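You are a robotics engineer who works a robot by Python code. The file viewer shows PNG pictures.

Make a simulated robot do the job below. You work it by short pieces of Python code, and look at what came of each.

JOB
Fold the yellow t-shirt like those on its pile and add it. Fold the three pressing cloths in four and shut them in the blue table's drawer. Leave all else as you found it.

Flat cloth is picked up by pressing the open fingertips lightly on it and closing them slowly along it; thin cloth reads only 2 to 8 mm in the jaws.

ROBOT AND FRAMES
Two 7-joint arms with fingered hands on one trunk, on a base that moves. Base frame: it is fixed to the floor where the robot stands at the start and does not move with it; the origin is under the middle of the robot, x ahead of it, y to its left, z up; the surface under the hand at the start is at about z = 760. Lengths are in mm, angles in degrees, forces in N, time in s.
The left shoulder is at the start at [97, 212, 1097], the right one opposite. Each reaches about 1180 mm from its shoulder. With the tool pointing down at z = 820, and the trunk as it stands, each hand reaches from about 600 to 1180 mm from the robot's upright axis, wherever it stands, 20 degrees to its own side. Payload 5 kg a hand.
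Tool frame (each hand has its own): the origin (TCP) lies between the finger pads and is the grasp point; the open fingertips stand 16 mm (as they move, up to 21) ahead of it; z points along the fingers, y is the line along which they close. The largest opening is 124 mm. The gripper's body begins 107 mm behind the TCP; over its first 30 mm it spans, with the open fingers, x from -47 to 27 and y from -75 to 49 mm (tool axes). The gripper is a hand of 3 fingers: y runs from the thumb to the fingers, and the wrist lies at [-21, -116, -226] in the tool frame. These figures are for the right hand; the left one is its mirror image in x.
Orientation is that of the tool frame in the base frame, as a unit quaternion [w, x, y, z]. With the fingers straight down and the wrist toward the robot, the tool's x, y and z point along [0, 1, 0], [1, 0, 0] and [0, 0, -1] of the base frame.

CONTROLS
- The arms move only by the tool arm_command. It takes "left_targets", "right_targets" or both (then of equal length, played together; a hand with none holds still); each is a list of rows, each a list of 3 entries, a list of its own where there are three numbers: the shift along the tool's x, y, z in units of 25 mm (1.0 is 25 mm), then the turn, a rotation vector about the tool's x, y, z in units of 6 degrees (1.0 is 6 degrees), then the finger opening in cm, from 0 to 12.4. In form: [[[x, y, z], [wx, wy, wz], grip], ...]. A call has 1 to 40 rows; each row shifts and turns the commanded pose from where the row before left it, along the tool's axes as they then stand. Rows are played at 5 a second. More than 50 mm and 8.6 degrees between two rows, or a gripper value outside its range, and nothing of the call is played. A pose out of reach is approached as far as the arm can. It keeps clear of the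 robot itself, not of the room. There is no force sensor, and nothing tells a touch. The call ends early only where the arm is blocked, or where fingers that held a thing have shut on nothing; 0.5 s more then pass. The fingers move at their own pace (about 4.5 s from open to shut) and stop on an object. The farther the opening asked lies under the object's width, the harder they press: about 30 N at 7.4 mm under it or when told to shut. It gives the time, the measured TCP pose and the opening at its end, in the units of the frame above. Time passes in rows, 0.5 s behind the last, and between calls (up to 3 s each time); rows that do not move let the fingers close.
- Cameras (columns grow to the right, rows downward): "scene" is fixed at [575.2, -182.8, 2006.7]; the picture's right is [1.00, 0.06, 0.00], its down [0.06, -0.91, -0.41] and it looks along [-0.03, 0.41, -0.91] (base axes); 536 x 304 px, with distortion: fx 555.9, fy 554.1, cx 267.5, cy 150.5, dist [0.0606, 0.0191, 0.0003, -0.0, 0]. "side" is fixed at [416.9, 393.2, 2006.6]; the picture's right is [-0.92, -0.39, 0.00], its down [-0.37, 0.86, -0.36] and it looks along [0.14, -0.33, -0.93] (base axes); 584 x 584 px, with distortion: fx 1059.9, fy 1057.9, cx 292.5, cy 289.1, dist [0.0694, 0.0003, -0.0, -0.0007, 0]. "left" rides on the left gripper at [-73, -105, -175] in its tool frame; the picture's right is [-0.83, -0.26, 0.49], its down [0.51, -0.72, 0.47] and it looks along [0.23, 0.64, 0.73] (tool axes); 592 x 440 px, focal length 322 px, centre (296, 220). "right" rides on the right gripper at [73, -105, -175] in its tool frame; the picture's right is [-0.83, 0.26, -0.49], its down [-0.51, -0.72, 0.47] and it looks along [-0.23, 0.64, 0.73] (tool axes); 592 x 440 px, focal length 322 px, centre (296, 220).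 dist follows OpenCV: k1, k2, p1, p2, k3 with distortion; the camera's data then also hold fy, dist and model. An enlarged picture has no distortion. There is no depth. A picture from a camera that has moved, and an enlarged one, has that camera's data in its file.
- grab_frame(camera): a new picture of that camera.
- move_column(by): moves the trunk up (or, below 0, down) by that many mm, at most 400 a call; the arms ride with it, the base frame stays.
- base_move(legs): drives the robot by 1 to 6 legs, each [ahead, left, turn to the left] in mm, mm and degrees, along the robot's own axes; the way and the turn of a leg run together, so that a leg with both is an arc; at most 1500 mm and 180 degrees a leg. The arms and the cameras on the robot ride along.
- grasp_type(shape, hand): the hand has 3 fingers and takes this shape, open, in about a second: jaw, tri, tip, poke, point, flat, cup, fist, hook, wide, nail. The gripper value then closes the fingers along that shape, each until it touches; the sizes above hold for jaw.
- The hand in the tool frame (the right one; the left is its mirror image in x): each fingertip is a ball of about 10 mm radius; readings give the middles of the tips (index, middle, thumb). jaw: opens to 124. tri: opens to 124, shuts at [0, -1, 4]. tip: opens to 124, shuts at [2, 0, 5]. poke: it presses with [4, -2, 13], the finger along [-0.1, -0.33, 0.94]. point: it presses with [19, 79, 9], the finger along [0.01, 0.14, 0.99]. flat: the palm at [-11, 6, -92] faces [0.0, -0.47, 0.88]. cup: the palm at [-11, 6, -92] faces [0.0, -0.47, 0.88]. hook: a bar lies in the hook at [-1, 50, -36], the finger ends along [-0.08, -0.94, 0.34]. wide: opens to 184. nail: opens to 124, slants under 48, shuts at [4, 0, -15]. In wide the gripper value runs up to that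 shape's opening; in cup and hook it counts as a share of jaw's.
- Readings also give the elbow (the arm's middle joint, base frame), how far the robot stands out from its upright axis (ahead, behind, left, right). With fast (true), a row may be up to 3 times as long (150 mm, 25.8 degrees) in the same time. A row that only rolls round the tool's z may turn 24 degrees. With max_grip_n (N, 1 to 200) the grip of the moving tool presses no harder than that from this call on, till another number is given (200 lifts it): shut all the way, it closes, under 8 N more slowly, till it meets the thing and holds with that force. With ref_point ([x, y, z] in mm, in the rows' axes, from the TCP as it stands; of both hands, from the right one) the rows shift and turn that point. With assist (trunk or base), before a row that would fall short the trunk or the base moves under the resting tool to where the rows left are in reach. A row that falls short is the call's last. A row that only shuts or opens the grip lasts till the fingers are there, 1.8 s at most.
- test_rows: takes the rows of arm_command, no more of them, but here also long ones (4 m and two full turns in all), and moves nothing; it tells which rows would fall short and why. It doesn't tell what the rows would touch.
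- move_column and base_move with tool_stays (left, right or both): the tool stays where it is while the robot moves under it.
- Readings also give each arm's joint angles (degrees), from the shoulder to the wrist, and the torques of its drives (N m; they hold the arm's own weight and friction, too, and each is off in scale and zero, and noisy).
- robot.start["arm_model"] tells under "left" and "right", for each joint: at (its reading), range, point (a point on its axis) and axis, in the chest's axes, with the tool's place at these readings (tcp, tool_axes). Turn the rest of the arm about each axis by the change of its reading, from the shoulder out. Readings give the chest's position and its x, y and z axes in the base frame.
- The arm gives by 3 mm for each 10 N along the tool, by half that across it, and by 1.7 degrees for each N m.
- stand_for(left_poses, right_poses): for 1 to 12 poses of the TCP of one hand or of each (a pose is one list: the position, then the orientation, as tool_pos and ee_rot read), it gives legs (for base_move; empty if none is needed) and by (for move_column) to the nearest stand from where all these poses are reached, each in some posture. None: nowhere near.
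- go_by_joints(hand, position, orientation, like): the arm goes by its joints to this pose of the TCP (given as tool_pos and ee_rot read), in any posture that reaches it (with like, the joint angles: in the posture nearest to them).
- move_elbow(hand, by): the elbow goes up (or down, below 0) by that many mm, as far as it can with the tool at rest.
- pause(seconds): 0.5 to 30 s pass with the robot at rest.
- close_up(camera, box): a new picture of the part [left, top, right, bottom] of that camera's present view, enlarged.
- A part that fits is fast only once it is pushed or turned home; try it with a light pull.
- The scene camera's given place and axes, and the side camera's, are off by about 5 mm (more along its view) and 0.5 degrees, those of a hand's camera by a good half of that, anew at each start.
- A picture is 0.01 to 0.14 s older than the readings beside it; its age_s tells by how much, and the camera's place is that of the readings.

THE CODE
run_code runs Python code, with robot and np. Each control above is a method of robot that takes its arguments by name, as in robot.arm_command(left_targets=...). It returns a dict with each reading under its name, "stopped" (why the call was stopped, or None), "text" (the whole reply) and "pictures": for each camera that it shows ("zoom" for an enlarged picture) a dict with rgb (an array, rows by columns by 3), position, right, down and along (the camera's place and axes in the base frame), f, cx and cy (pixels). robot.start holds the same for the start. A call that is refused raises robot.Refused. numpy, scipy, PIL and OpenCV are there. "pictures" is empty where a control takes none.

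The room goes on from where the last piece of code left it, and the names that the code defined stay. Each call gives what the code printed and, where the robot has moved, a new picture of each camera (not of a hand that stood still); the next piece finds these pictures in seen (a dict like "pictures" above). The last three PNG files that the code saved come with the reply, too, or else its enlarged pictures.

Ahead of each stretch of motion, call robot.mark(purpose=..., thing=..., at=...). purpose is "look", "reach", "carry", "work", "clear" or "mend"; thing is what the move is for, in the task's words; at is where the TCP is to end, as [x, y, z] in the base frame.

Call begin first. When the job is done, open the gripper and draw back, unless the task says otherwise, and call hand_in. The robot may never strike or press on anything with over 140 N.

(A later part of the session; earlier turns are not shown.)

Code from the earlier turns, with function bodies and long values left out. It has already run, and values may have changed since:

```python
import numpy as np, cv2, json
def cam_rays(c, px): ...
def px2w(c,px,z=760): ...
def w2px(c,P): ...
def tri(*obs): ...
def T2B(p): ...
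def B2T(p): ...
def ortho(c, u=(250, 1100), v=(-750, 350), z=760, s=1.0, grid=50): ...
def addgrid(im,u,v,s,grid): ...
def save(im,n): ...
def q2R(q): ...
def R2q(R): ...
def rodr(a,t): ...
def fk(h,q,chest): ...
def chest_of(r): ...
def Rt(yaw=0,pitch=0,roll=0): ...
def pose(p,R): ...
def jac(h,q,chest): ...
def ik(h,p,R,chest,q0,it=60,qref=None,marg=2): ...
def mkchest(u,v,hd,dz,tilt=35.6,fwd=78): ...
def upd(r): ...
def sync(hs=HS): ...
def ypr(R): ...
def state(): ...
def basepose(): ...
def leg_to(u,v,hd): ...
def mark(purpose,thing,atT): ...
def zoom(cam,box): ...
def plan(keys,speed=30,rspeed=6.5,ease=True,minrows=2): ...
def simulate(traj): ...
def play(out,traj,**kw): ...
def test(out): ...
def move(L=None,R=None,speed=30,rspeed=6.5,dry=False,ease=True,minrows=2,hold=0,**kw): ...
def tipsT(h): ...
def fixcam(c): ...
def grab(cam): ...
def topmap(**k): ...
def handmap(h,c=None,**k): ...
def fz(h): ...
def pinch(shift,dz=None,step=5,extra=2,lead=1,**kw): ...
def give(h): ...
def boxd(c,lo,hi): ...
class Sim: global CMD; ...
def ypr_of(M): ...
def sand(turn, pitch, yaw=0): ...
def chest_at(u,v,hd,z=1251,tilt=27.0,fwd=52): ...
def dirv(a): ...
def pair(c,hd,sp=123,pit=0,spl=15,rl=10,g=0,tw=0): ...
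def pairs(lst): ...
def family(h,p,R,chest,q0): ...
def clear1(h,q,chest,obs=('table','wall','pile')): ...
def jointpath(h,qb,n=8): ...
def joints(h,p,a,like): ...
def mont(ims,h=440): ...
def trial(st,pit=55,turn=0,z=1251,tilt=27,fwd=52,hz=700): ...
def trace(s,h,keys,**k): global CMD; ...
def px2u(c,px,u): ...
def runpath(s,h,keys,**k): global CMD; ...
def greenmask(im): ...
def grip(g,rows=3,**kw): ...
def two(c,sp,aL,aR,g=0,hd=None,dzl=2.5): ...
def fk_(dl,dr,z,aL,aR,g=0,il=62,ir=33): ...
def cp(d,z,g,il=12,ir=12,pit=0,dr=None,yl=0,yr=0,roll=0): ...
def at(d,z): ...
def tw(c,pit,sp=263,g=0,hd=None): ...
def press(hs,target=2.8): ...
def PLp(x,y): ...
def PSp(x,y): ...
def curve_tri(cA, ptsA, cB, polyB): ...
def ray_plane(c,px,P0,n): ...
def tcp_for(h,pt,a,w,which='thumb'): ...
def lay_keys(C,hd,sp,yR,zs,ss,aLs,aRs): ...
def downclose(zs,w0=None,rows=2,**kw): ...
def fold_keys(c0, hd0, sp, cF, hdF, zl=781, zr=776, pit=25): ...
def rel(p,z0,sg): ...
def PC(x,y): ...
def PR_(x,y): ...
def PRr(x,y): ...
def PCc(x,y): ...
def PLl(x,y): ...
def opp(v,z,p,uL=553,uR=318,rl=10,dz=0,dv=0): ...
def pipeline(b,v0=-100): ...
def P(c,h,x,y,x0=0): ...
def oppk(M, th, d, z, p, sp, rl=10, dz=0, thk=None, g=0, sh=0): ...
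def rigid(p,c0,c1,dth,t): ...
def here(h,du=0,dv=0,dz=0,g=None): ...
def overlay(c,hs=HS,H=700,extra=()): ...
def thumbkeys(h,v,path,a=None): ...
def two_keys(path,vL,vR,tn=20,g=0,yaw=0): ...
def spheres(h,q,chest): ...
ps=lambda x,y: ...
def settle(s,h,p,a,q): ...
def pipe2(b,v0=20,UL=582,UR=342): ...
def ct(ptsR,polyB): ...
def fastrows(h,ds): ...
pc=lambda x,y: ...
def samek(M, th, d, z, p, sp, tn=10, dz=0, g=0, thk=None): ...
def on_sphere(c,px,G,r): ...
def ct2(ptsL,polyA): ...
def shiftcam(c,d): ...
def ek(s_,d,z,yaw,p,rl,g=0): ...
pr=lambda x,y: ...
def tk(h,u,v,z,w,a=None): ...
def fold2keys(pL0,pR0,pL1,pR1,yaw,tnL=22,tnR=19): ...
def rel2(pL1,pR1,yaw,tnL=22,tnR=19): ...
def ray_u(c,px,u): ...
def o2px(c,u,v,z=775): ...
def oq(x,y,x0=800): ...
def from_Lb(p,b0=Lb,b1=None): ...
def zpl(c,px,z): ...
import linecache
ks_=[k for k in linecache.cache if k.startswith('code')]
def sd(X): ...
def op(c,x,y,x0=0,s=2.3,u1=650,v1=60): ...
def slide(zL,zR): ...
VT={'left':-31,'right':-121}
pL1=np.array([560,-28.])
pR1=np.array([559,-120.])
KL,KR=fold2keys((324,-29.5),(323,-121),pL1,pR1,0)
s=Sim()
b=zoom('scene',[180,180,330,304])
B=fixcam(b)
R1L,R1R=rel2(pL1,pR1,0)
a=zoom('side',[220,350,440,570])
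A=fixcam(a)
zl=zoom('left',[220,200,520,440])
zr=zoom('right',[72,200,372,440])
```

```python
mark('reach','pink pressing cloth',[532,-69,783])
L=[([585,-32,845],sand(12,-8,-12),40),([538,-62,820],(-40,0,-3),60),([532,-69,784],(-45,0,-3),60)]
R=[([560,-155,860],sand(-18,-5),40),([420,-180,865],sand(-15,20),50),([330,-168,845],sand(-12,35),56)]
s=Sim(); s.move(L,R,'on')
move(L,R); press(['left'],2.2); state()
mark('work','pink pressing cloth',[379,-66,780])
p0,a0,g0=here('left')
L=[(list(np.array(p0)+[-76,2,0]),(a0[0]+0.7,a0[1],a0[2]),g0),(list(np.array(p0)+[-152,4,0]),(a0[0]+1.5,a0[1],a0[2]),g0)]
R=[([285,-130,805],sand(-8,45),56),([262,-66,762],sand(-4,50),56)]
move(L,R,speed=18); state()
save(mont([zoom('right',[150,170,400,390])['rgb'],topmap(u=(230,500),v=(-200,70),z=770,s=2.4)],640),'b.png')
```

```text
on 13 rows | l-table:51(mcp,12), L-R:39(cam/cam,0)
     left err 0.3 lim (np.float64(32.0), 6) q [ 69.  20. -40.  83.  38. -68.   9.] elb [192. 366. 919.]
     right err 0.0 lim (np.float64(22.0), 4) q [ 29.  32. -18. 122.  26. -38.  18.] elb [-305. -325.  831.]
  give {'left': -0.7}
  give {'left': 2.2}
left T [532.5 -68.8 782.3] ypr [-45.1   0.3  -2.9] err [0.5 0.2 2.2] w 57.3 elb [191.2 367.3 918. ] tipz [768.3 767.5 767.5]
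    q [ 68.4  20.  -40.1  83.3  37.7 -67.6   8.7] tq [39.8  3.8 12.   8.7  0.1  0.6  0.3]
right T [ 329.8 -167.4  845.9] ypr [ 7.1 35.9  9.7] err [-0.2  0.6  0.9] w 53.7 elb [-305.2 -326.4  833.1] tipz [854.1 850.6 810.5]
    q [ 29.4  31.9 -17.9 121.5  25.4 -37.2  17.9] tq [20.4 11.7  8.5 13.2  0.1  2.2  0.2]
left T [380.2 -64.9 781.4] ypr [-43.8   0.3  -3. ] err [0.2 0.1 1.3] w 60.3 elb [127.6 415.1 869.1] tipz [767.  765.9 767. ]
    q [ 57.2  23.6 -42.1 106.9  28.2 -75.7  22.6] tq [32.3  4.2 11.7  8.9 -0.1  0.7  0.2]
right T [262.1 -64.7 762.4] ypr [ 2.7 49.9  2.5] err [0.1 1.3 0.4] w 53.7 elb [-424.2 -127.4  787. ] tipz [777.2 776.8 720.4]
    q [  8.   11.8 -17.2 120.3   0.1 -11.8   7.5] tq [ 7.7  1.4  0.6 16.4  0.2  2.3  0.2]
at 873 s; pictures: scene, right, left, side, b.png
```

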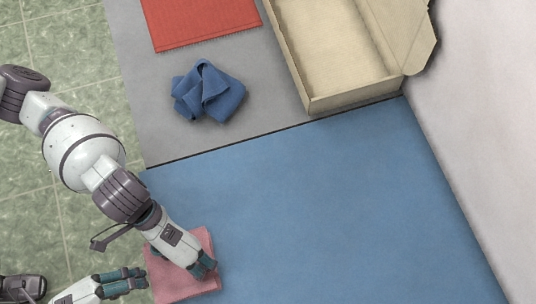

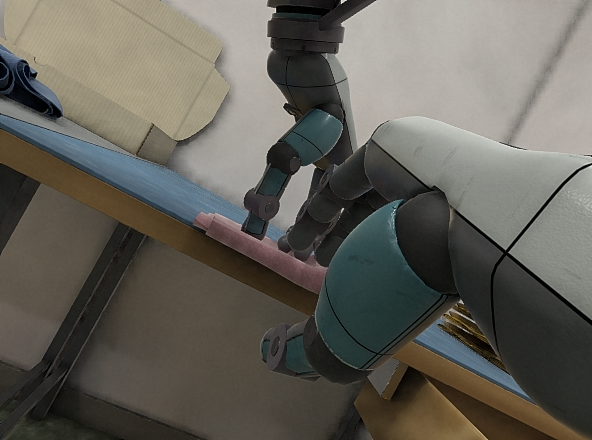

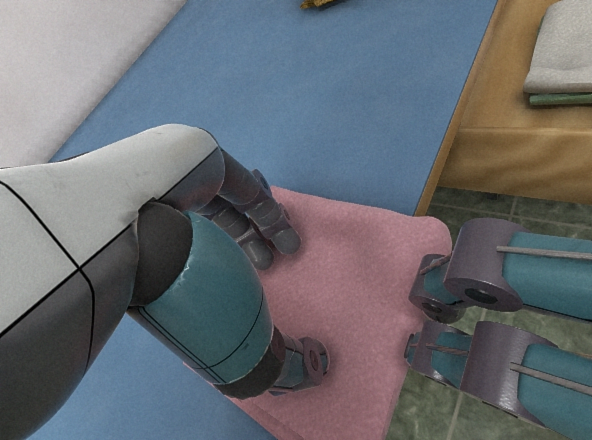

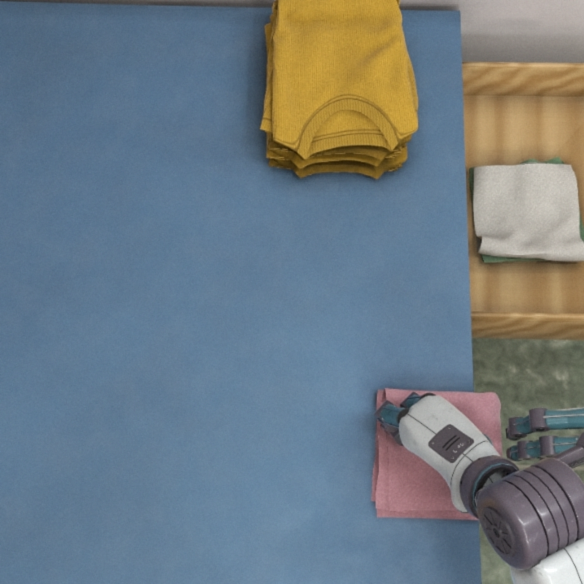

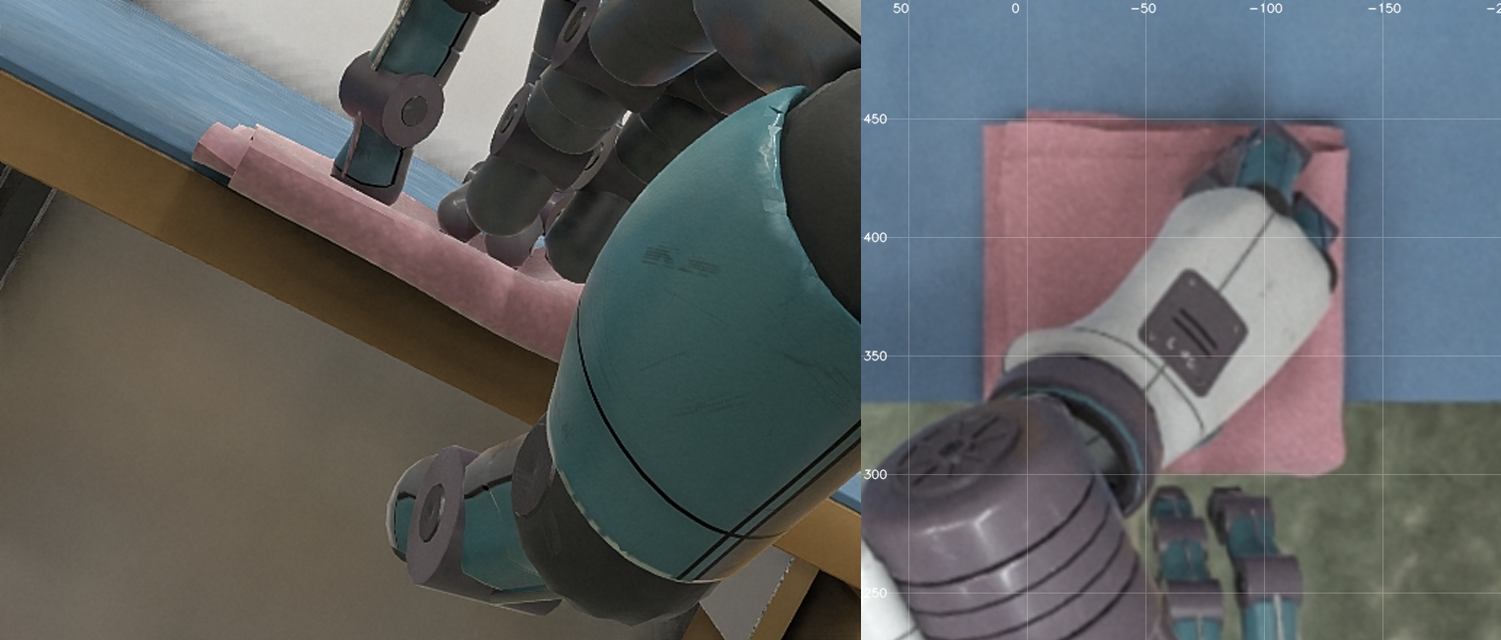

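```python
mark('reach','pink pressing cloth',[323,-61,773])
p0,a0,g0=here('left')
Rk=thumbkeys('right',-61,[(262,729,56),(290,733,56),(318,735,56),(316,752,42),(318,765,30)],(0,50,0))
L=[(list(np.array(p0)+[3,6,40]),a0,60),([410,10,880],(-40,0,-6),60),([450,70,915],(-30,0,-8),60),([465,90,927],(-24,0,-9),60),([470,95,930],(-22,0,-10),60)]
move(L,Rk,speed=[35,30,14,8,7])
Z0=zoom('right',[150,170,420,400])
move(None,thumbkeys('right',-61,[(318,768,0)],(0,50,0)),speed=4,minrows=4,hold=2,max_grip_n=10)
state()
save(mont([Z0['rgb'],zoom('right',[150,170,420,400])['rgb'],zoom('side',[360,360,584,550])['rgb']],500),'a.png')
```

```text
left T [470.4  95.3 928.7] ypr [-22.3  -0.  -10. ] err [ 0.4  0.3 -1.3] w 60.3 elb [154.2 498.3 923.1] tipz [915.1 911.  914.3]
    q [ 60.3  34.2 -24.5 112.9  38.5 -87.3  34.3] tq [35.8 11.9 14.9  7.8 -0.4  1.4  0.2]
right T [322.8 -59.8 773.5] ypr [-0.1 50.2  0. ] err [1.  1.2 0.6] w 0.0 elb [-363.5  -88.7  770. ] tipz [764.4 763.6 748.1]
    q [ 14.    5.2 -17.2 116.2  -3.7 -15.2   4.7] tq [11.9 -2.7 -0.9 15.7  0.3  2.1  0.2]
at 879 s; pictures: scene, right, left, side, a.png
```

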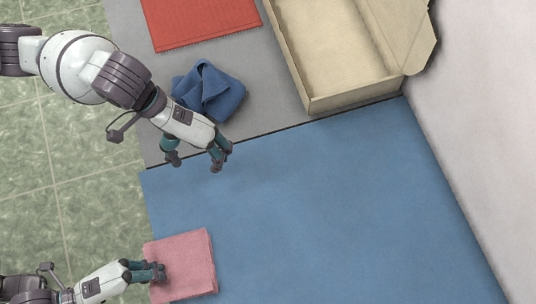

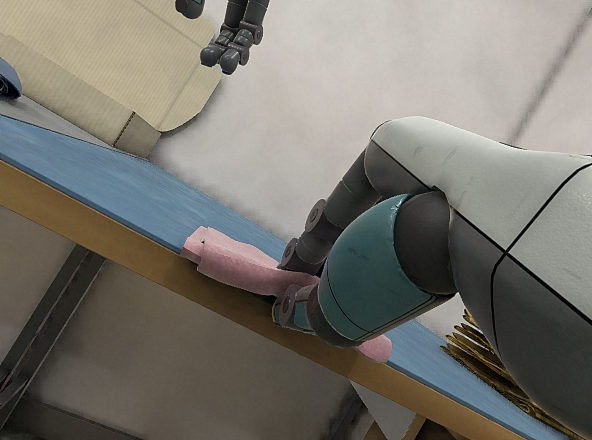

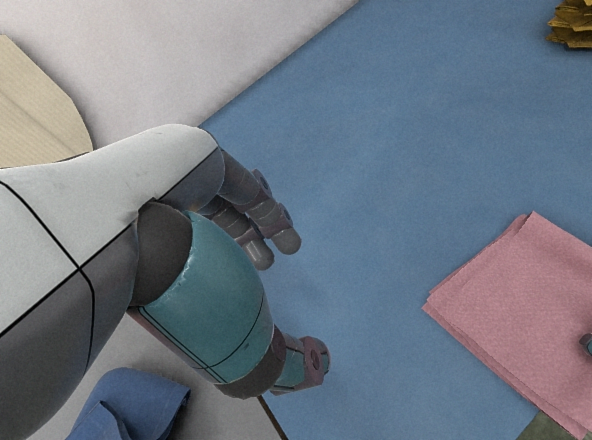

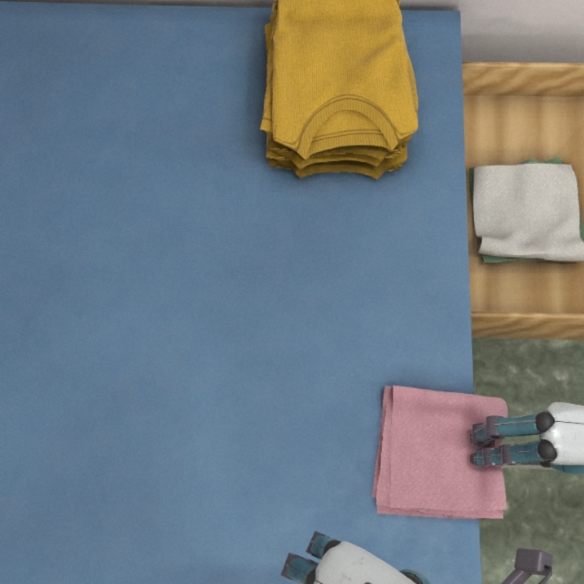

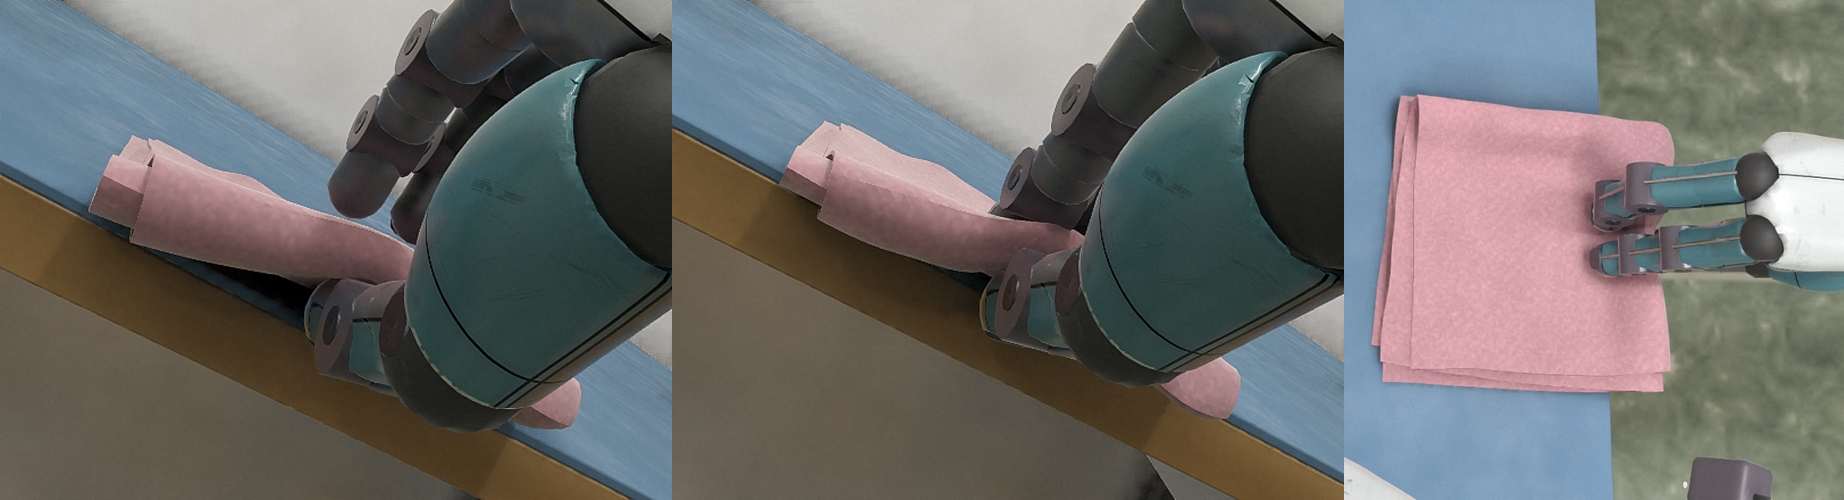

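```python
Rc=[([318,-60,830],(0,36,0),0),([305,-95,905],(0,22,0),0),([262,-280,915],(0,15,0),0),([252,-470,890],(0,14,0),0),([235,-505,856],(42,-9,0),0),([216,-527,846],(90,-19,0),0)]
s=Sim(); s.move(None,Rc,'carry')
mark('carry','pink pressing cloth',[216,-527,846])
move(None,Rc,speed=26); state()
Z1=zoom('side',[430,0,584,280]);Z2=zoom('right',[140,190,400,410])
save(mont([Z1['rgb'],Z2['rgb']],700),'w1.png')
```

```text
carry 35 rows | r-wall:56(wrist,27)
     right err 0.2 lim (np.float64(5.0), 6) q [  60.   46.  -16.   85.   69. -110.  -93.] elb [-179. -466.  979.]
left T [470.5  95.3 929. ] ypr [-22.3  -0.  -10. ] err [ 0.5  0.3 -1. ] w 60.3 elb [154.2 498.3 923.1] tipz [915.4 911.3 914.6]
    q [ 60.3  34.2 -24.5 112.9  38.5 -87.4  34.3] tq [36.4 11.  15.5  7.8 -0.3  1.5  0.1]
right T [ 215.9 -526.9  846.1] ypr [ 89.6 -19.    0.3] err [-0.1  0.1  0.1] w 0.0 elb [-193.8 -495.4 1023. ] tipz [830.1 829.2 836. ]
    q [  64.4   53.1  -27.4   85.2   77.8 -103.   -90.3] tq [35.  22.7 14.1  6.5  0.9 -0.1  0.2]
at 888 s; pictures: scene, right, side, w1.png
```

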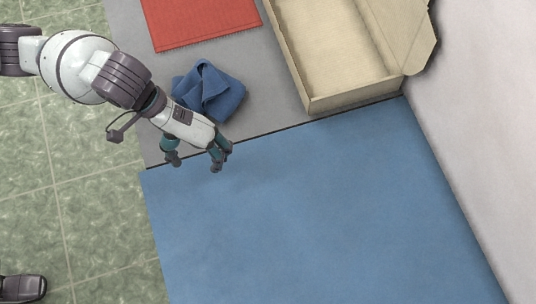

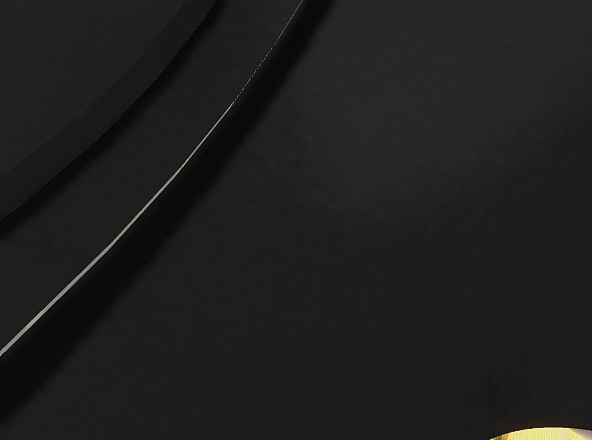

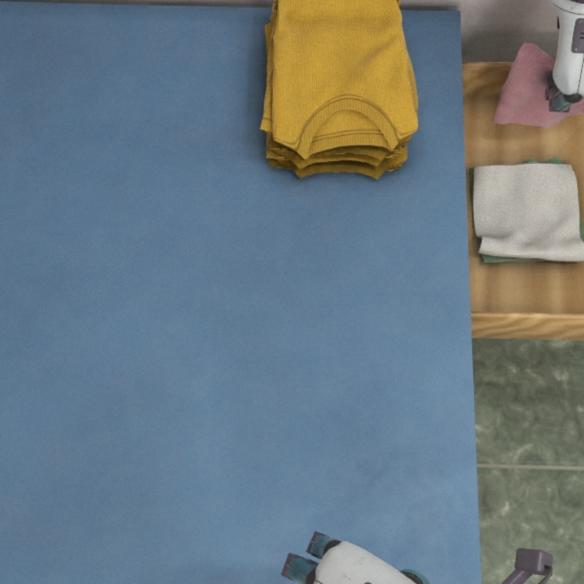

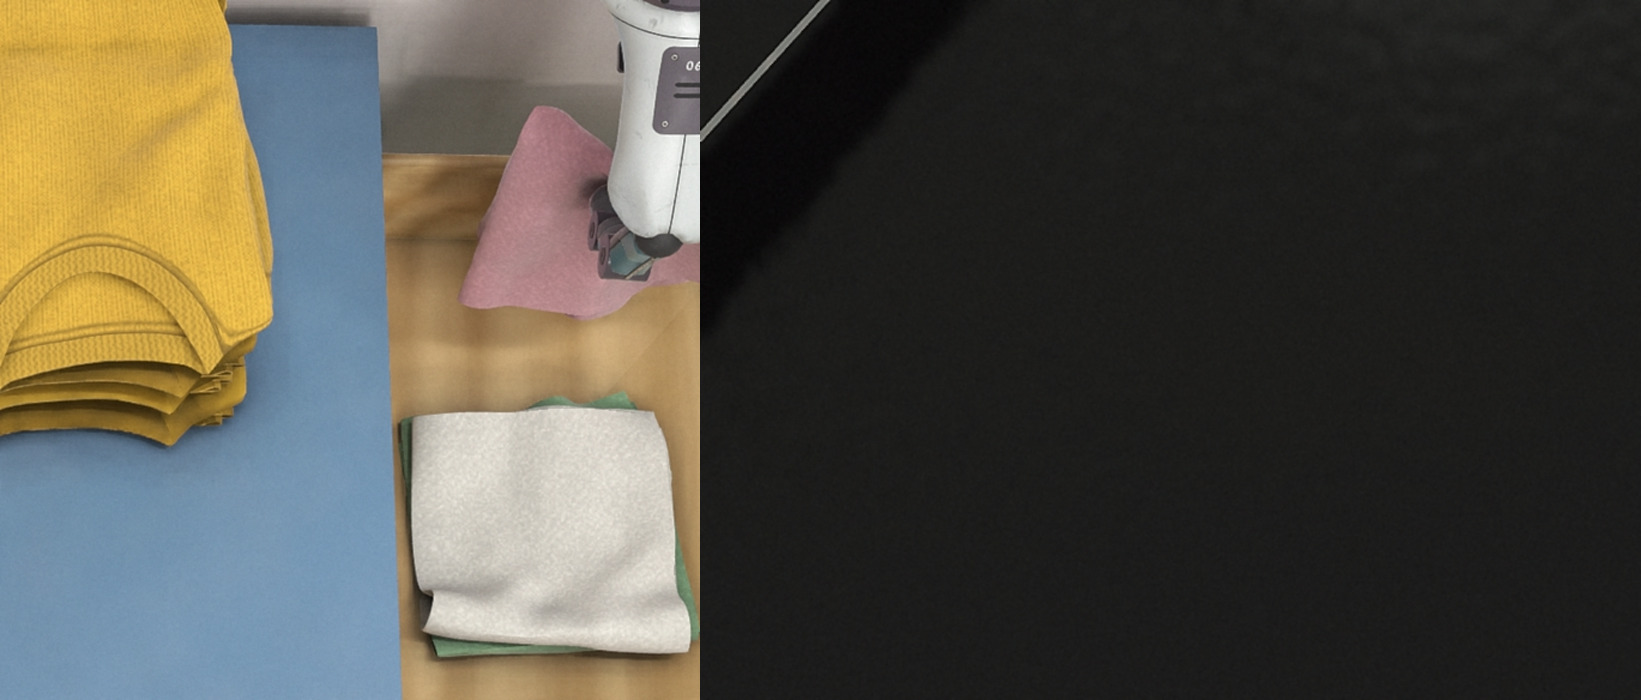

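```python
mark('carry','pink pressing cloth',[225,-389,704])
Rl=[([220,-512,815],(90,-22,0),0),([224,-476,777],(90,-26,0),0),([225,-434,736],(90,-31,0),0),([225,-403,708],(90,-38,0),0),([225,-390,704],(90,-44,0),0)]
s=Sim(); s.move(None,Rl,'lay')
move(None,Rl,speed=[14,14,14,12,7],rspeed=4); state()
Z1=zoom('side',[430,60,584,340]);save(mont([Z1['rgb'],grab('right')['rgb']],700),'w1.png')
```

```text
lay 9 rows | r-dleft:23(hand,8)
     right err 0.3 lim (np.float64(13.0), 6) q [ 58.  44. -44.  99.  45. -95. -71.] elb [-179. -441.  946.]
left T [470.3  95.3 928.9] ypr [-22.3  -0.  -10. ] err [ 0.3  0.3 -1.1] w 60.3 elb [154.2 498.3 923.1] tipz [915.3 911.2 914.5]
    q [ 60.3  34.2 -24.5 112.9  38.5 -87.4  34.3] tq [35.3 11.3 14.7  8.2 -0.4  1.4  0.1]
right T [ 225.  -389.   703.4] ypr [ 89.8 -43.9  -0. ] err [ 0.   1.  -0.6] w 0.0 elb [-178.3 -440.3  944.9] tipz [686.9 686.7 699.6]
    q [ 57.5  44.  -43.6  99.1  45.2 -95.4 -70.4] tq [32.7 15.9 13.8  8.6  0.1 -0.1 -0.1]
at 892 s; pictures: scene, right, side, w1.png
```

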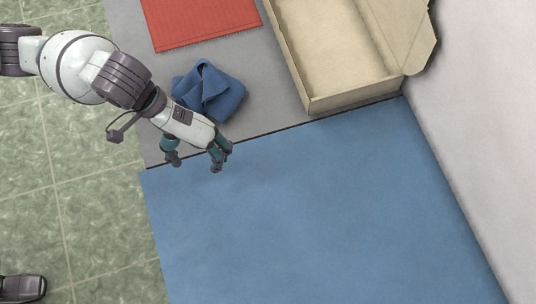

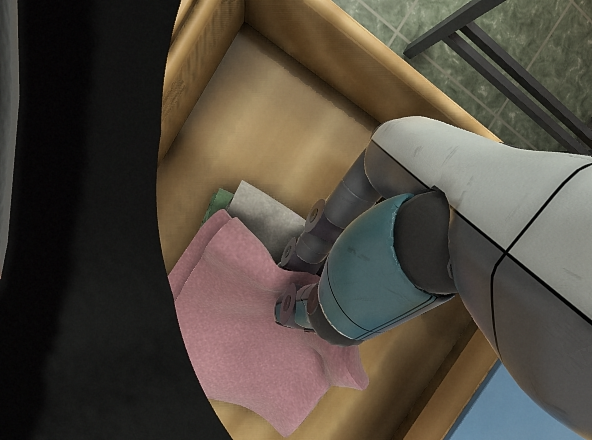

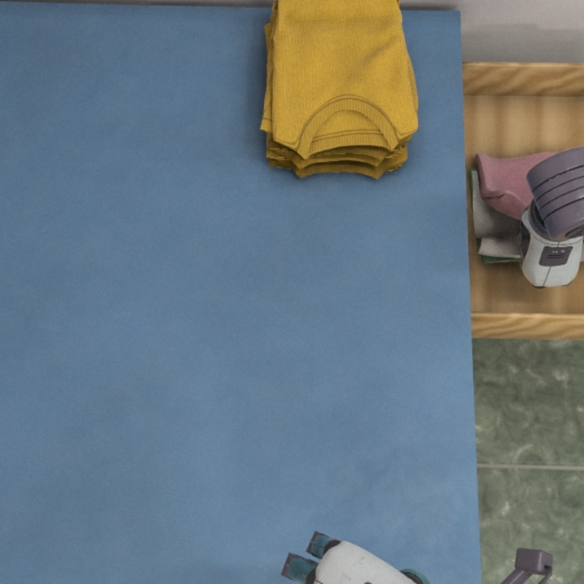

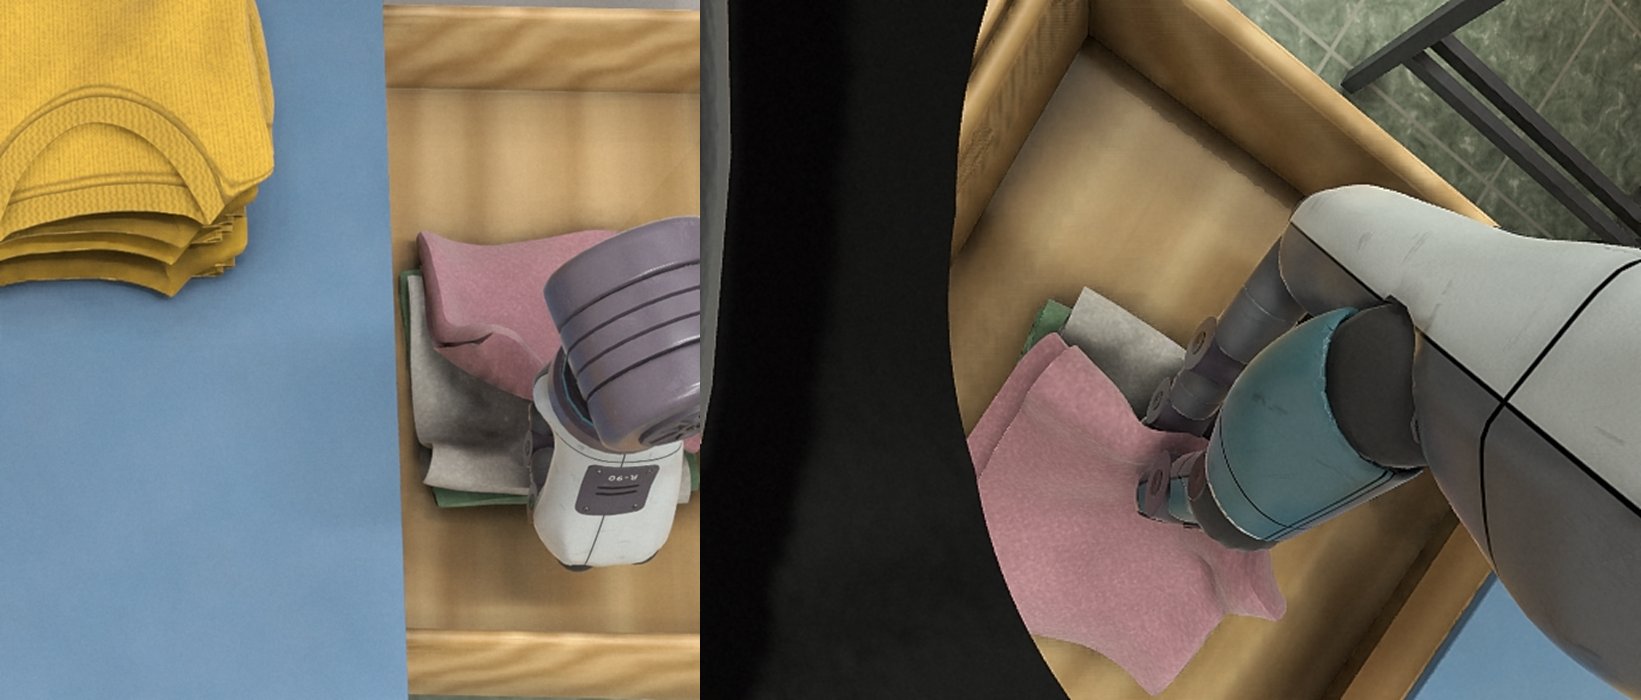

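```python
R0=[([225,-379,707],(90,-42,0),0)]
Rl=[([225,-375,713],(90,-39,0),26),([226,-357,707],(90,-21,0),26),([229,-338,701],(90,-4,0),26)]
s=Sim(); s.move(None,R0,'draw'); s.move(None,Rl,'rel',speed=[1.8,8,8],rspeed=5)
mark('clear','pink pressing cloth',[229,-338,701])
move(None,R0+Rl,speed=[6,1.8,8,8],rspeed=5); state()
Z1=zoom('side',[430,60,584,340]);save(mont([Z1['rgb'],grab('right')['rgb']],700),'w1.png')
```

```text
draw 2 rows | r-dleft:21(hand,1)
     right err 0.0 lim (np.float64(19.0), 6) q [ 57.  44. -43. 100.  47. -96. -70.] elb [-179. -439.  944.]
rel 13 rows | r-dleft:22(hand,0)
     right err 0.1 lim (np.float64(19.0), 6) q [ 53.  42. -29.  88.  81. -92. -86.] elb [-193. -428.  927.]
left T [470.4  95.3 928.8] ypr [-22.3  -0.  -10. ] err [ 0.4  0.3 -1.2] w 60.3 elb [154.2 498.3 923.1] tipz [915.2 911.1 914.4]
    q [ 60.3  34.2 -24.5 112.9  38.5 -87.4  34.3] tq [36.  10.3 14.6  7.4 -0.4  1.4  0.2]
right T [ 229.3 -336.9  700.3] ypr [89.9 -3.8  0. ] err [ 0.3  1.1 -0.7] w 27.9 elb [-193. -428.  927.] tipz [684.  683.9 688.6]
    q [ 53.   42.  -28.7  87.7  80.8 -92.1 -85.8] tq [32.4 18.7 12.5  9.2  1.1  0.2  0.2]
at 895 s; pictures: scene, right, side, w1.png
```

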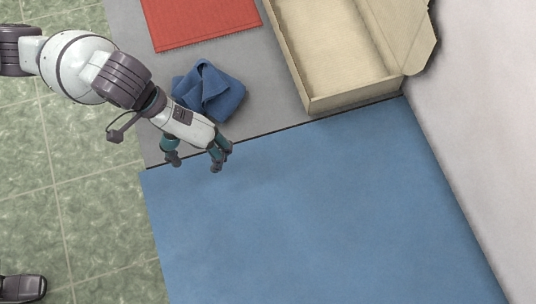

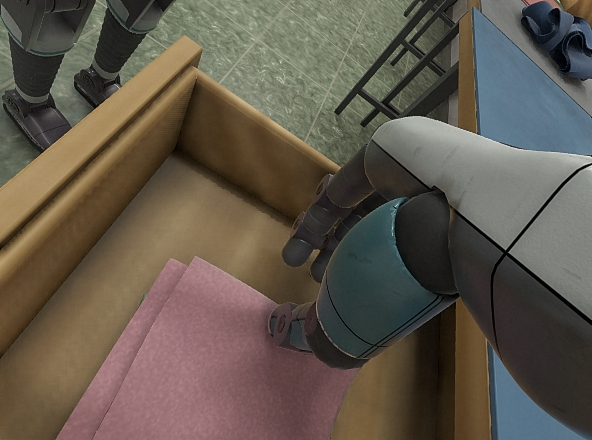

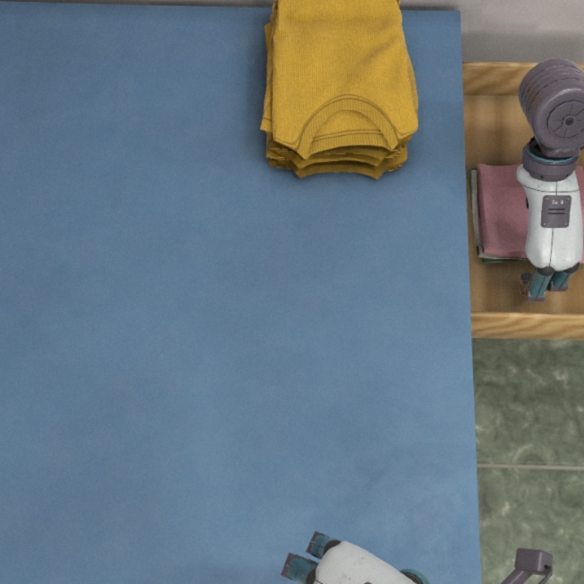

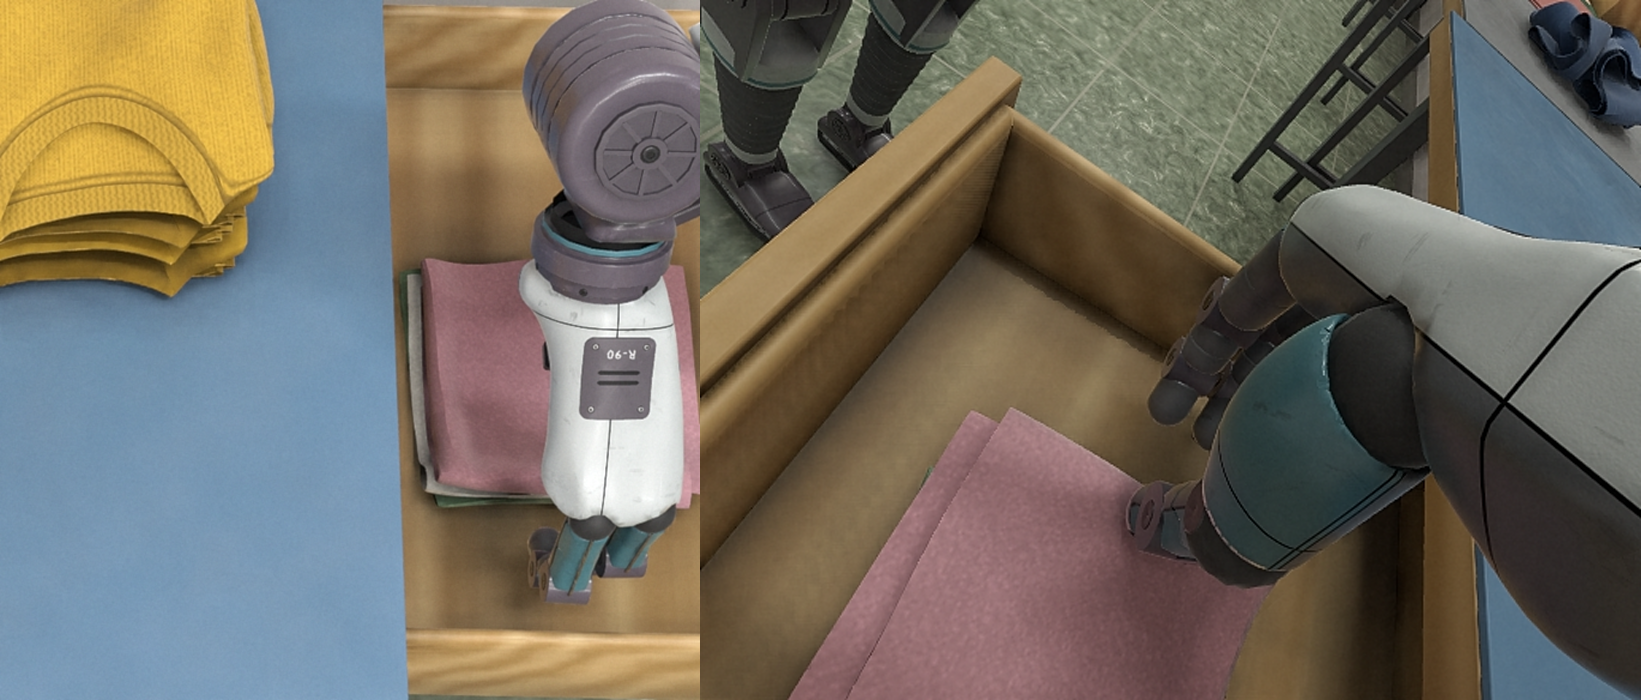

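```python
for turn,pit in [(30,50),(20,50),(25,40),(15,42)]:
    AH=sand(turn,pit); print(turn,pit,np.round(AH))
    s=Sim()
    s.move(None,[([229,-336,752],(90,-3,0),26),([205,-345,825],(76,4,0),20),([100,-392,850],(30,20,-6),8),([15,-430,795],(AH[0]+8,AH[1]-8,AH[2]),0),([28,-436,712],AH,0)],'round')
    s.move(None,[([60,-436,703],AH,0),([311,-436,703],AH,0)],'push')
```

```text
30 50 [-24.  54. -19.]
round 25 rows | 
     right err 0.3 lim (np.float64(13.0), 4) q [  -3.   -4.   34.  115.  111.  -26. -117.] elb [-484.   -3.  813.]
push 11 rows | r-table:34(hand,10), r-dfront:-40(wrist,10), r-dleft:3(cam,7), r-dfloor:22(mcp,9)
     right err 0.3 lim (np.float64(19.0), 2) q [ 21.   6.  12.  96.  83.  -5. -94.] elb [-310. -131.  766.]
20 50 [-16.  52. -13.]
round 24 rows | 
     right err 0.3 lim (np.float64(16.0), 4) q [  -2.   -0.   36.  113.  107.  -34. -104.] elb [-489.  -35.  811.]
push 11 rows | r-table:40(hand,10), r-dfront:-31(wrist,10), r-dleft:26(cam,10), r-dfloor:24(mcp,4)
     right err 0.2 lim (np.float64(23.0), 2) q [ 23.   5.  17.  96.  82. -18. -88.] elb [-297. -130.  765.]
25 40 [-17.  43. -19.]
round 23 rows | 
     right err 0.3 lim (np.float64(12.0), 4) q [-14.  21.  19. 119.  75.  -3. -66.] elb [-592. -177.  888.]
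push 11 rows | r-table:27(hand,10), r-dfront:-23(thumb,5), r-dleft:17(cam,10), r-dfloor:35(mcp,9)
     right err 0.2 lim (np.float64(23.0), 2) q [ 25.   0.  19. 100.  43. -24. -61.] elb [-271.  -98.  763.]
15 42 [-10.  43. -11.]
round 22 rows | 
     right err 0.3 lim (np.float64(16.0), 4) q [ -7.  10.  31. 116.  95. -28. -84.] elb [-540. -108.  838.]
push 11 rows | r-table:33(hand,10), r-dfront:-22(thumb,5), r-dleft:43(cam,10), r-dfloor:35(mcp,9)
     right err 0.3 lim (np.float64(29.0), 4) q [ 24.   9.  16.  98.  58. -26. -61.] elb [-298. -160.  770.]
at 895 s; pictures: none, as the robot has not moved
```

```python
AH=sand(15,46)
K1=[([229,-336,752],(90,-3,0),26),([205,-345,825],(76,4,0),20),([105,-392,850],(32,20,-4),10),([20,-430,797],(AH[0]+8,AH[1]-8,AH[2]),0),([24,-436,712],AH,0)]
s=Sim(); s.move(None,K1,'round')
move(None,K1,dry=True)
```

```text
round 23 rows | 
     right err 0.3 lim (np.float64(17.0), 4) q [ -5.   5.  34. 114. 102. -34. -93.] elb [-517.  -75.  823.]
 sim right 23 rows maxerr 0.3 elbow min [-570.9 -463.1  823.3] end [-517.1  -74.6  823.3] q [ -4.8   5.3  34.4 113.9 101.7 -33.8 -92.9]
every row is in reach
right fingertips at the last pose, as now bent (base frame): [[200.0, -380.0, 723.0], [205.0, -404.0, 727.0], [170.0, -401.0, 692.0]]
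at 895 s; pictures: scene, side
```

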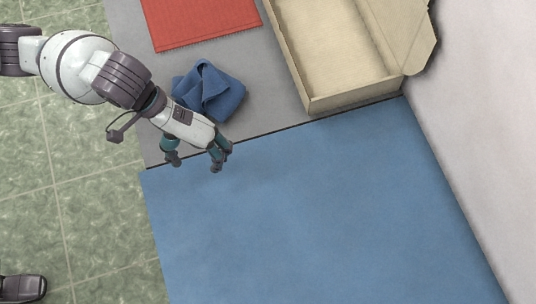

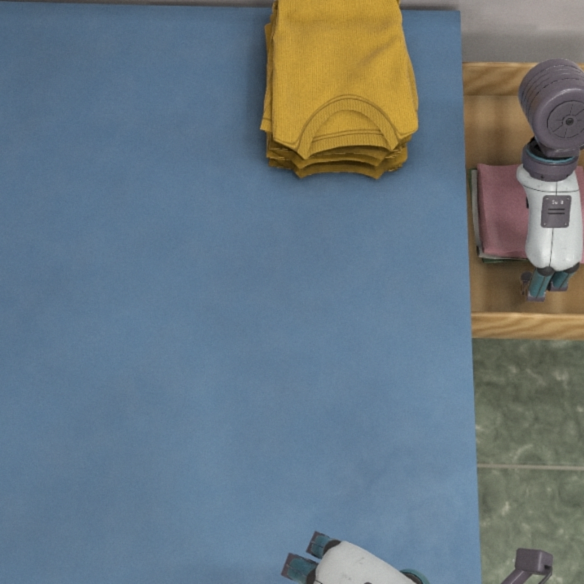

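```python
for AH in [(75,0,-40),(55,12,-32),(40,20,-22),(25,25,-12),(60,5,-25)]:
    s=Sim(); print(AH)
    K1=[([229,-336,752],(90,-3,0),26),([195,-350,820],(82,0,-6),20),([95,-400,830],tuple(np.array(AH)*0.7+np.array([90,0,0])*0.3),10),([28,-430,785],AH,0),([22,-436,712],AH,0)]
    o,tr=plan({'right':K1},30,6.5,True,2); simulate(tr)
    s.move(None,K1,'round'); s.move(None,[([54,-436,705],AH,0),([302,-436,705],AH,0)],'push')
```

```text
(75, 0, -40)
 sim right 15 rows maxerr 0.3 elbow min [-544.3 -477.   930.6] end [-539.2 -343.   934.2] q [  -6.9   41.4   24.5  111.9   93.8  -61.3 -121.6]
round 15 rows | 
     right err 0.3 lim (np.float64(20.0), 6) q [  -7.   41.   25.  112.   94.  -61. -122.] elb [-539. -343.  934.]
push 11 rows | r-table:44(hand,10), r-dfront:-6(mcp,3)
     right err 0.3 lim (np.float64(33.0), 4) q [  37.   39.   -6.   89.   81.  -61. -111.] elb [-278. -394.  881.]
(55, 12, -32)
 sim right 15 rows maxerr 0.3 elbow min [-545.  -471.8  920.4] end [-538.8 -326.4  920.4] q [  -6.2   38.7   25.8  111.    95.4  -59.3 -107.2]
round 15 rows | 
     right err 0.3 lim (np.float64(20.0), 6) q [  -6.   39.   26.  111.   95.  -59. -107.] elb [-539. -326.  920.]
push 11 rows | r-table:36(hand,10), r-dfront:-12(mcp,4)
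     right err 0.2 lim (np.float64(34.0), 4) q [ 35.  38.  -4.  89.  82. -58. -96.] elb [-282. -384.  872.]
(40, 20, -22)
 sim right 16 rows maxerr 0.3 elbow min [-544.7 -470.4  906.4] end [-537.2 -308.8  906.4] q [ -5.5  36.   27.2 110.   96.7 -57.7 -94.1]
round 16 rows | 
     right err 0.3 lim (np.float64(20.0), 6) q [ -5.  36.  27. 110.  97. -58. -94.] elb [-537. -309.  906.]
push 11 rows | r-table:31(hand,10), r-dfront:-16(mcp,4)
     right err 0.2 lim (np.float64(35.0), 4) q [ 34.  36.  -1.  88.  83. -55. -83.] elb [-286. -371.  862.]
(25, 25, -12)
 sim right 18 rows maxerr 0.3 elbow min [-551.7 -470.3  892.7] end [-542.6 -280.7  892.7] q [ -6.   32.1  28.8 110.7  95.2 -52.9 -79.9]
round 18 rows | 
     right err 0.3 lim (np.float64(20.0), 6) q [ -6.  32.  29. 111.  95. -53. -80.] elb [-543. -281.  893.]
push 11 rows | r-table:29(hand,10), r-dfront:-16(mcp,4), r-dfloor:58(mcp,9)
     right err 0.2 lim (np.float64(34.0), 4) q [ 31.  33.   2.  90.  79. -49. -67.] elb [-298. -351.  848.]
(60, 5, -25)
 sim right 15 rows maxerr 0.3 elbow min [-527.7 -476.9  930.6] end [-524.4 -371.4  948.3] q [ -5.1  45.4  22.1 112.   90.1 -61.1 -96.8]
round 15 rows | 
     right err 0.3 lim (np.float64(20.0), 6) q [ -5.  45.  22. 112.  90. -61. -97.] elb [-524. -371.  948.]
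push 11 rows | r-table:26(hand,10), r-dfront:-4(mcp,3)
     right err 0.3 lim (np.float64(33.0), 4) q [ 41.  40. -10.  87.  78. -64. -88.] elb [-256. -407.  894.]
at 895 s; pictures: none, as the robot has not moved
```

```python
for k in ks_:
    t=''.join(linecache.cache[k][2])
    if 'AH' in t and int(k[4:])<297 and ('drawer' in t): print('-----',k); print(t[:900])
s=Sim(); s.rebase(chest_at(-119.5,58.2,-37.3)); settle(s,'right',[297,-433,660],sand(30,50),[40,20,-20,100,0,-30,0]); s.move(None,[([47,-434,660],sand(30,50),0),([18,-425,684],sand(30,50),26),([10,-415,770],sand(28,48),26),([130,-410,815],sand(25,42),26)],'open')
o=Sim(); o.rebase(chest_at(-119.5,58.2,-37.3)); settle(o,'right',[297,-433,660],sand(30,50),[40,20,-20,100,0,-30,0]); o.move(None,[([47,-434,660],sand(30,50),0),([18,-425,684],sand(30,50),26),([10,-415,770],sand(28,48),26)],'open')
```

```text
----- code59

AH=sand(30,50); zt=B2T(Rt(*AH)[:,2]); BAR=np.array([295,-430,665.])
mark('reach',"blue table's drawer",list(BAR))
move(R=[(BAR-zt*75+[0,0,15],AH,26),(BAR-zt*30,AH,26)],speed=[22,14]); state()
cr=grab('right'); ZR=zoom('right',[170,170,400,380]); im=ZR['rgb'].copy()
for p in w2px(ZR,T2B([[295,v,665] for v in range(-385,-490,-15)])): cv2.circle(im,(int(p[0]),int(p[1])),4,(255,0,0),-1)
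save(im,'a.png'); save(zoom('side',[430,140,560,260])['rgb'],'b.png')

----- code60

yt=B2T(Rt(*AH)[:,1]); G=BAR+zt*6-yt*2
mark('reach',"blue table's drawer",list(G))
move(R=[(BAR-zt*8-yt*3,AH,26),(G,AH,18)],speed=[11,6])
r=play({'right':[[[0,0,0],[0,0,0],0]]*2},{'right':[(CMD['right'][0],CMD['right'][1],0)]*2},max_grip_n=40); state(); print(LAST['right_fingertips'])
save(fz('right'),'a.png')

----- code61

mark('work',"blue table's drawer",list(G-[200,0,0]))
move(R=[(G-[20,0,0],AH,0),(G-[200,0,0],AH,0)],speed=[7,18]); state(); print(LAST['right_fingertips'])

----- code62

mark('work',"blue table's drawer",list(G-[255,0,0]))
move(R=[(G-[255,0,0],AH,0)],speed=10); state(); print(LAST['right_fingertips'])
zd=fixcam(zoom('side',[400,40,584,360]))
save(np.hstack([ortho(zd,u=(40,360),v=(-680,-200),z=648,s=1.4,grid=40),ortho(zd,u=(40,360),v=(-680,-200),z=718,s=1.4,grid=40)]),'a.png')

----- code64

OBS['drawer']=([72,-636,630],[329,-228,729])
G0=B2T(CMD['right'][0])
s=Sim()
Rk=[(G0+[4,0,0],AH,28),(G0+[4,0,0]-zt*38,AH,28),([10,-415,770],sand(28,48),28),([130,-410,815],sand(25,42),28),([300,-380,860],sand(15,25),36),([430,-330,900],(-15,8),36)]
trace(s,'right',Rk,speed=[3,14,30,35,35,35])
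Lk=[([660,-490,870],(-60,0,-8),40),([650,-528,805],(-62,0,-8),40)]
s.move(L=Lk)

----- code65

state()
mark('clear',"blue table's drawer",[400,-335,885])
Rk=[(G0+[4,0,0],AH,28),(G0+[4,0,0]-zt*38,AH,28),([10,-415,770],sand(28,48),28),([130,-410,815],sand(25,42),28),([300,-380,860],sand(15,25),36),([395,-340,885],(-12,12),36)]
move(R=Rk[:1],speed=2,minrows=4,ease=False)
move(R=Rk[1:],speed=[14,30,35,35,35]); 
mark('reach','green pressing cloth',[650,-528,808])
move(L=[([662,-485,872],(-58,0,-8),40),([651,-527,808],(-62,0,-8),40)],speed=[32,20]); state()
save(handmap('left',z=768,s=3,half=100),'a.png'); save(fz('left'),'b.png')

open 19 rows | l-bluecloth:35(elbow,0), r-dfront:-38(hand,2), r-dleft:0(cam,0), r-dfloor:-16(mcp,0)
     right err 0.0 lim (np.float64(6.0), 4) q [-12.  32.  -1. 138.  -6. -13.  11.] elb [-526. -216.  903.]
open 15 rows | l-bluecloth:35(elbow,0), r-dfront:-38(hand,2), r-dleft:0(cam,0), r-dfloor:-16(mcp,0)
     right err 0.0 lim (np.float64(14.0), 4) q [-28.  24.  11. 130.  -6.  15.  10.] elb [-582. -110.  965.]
at 895 s; pictures: none, as the robot has not moved
```

```python
AH=(50,15,-30)
K1=[([229,-336,752],(90,-3,0),26),([195,-350,820],(82,0,-6),20),([95,-400,830],(62,10,-21),8),([26,-430,785],AH,0),([20,-436,712],AH,0)]
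mark('reach',"blue table's drawer",[20,-436,712])
move(None,K1,speed=[16,28,30,26,18]); state(); print(np.round(tipsT('right')))
Z1=zoom('side',[430,110,584,310]); cr=grab('right'); save(mont([Z1['rgb'],cr['rgb']],700),'w1.png')
```

```text
left T [470.4  95.3 928.9] ypr [-22.3  -0.  -10. ] err [ 0.4  0.3 -1.1] w 60.3 elb [154.2 498.3 923.1] tipz [915.3 911.2 914.5]
    q [ 60.4  34.2 -24.5 112.9  38.6 -87.4  34.3] tq [36.  10.8 15.2  7.7 -0.4  1.6  0.2]
right T [  20.3 -435.3  711.7] ypr [ 49.8  15.1 -29.8] err [ 0.3  0.7 -0.3] w 0.0 elb [-533.2 -301.2  897.9] tipz [694.7 706.4 697.6]
    q [  -4.6   34.6   28.   110.9   93.9  -61.8 -103.7] tq [ 1.6 22.4 10.8 10.9  1.4  0.9  0.2]
[[  20. -426.  705.]
 [  36. -440.  716.]
 [  17. -444.  708.]]
at 900 s; pictures: scene, right, side, w1.png
```

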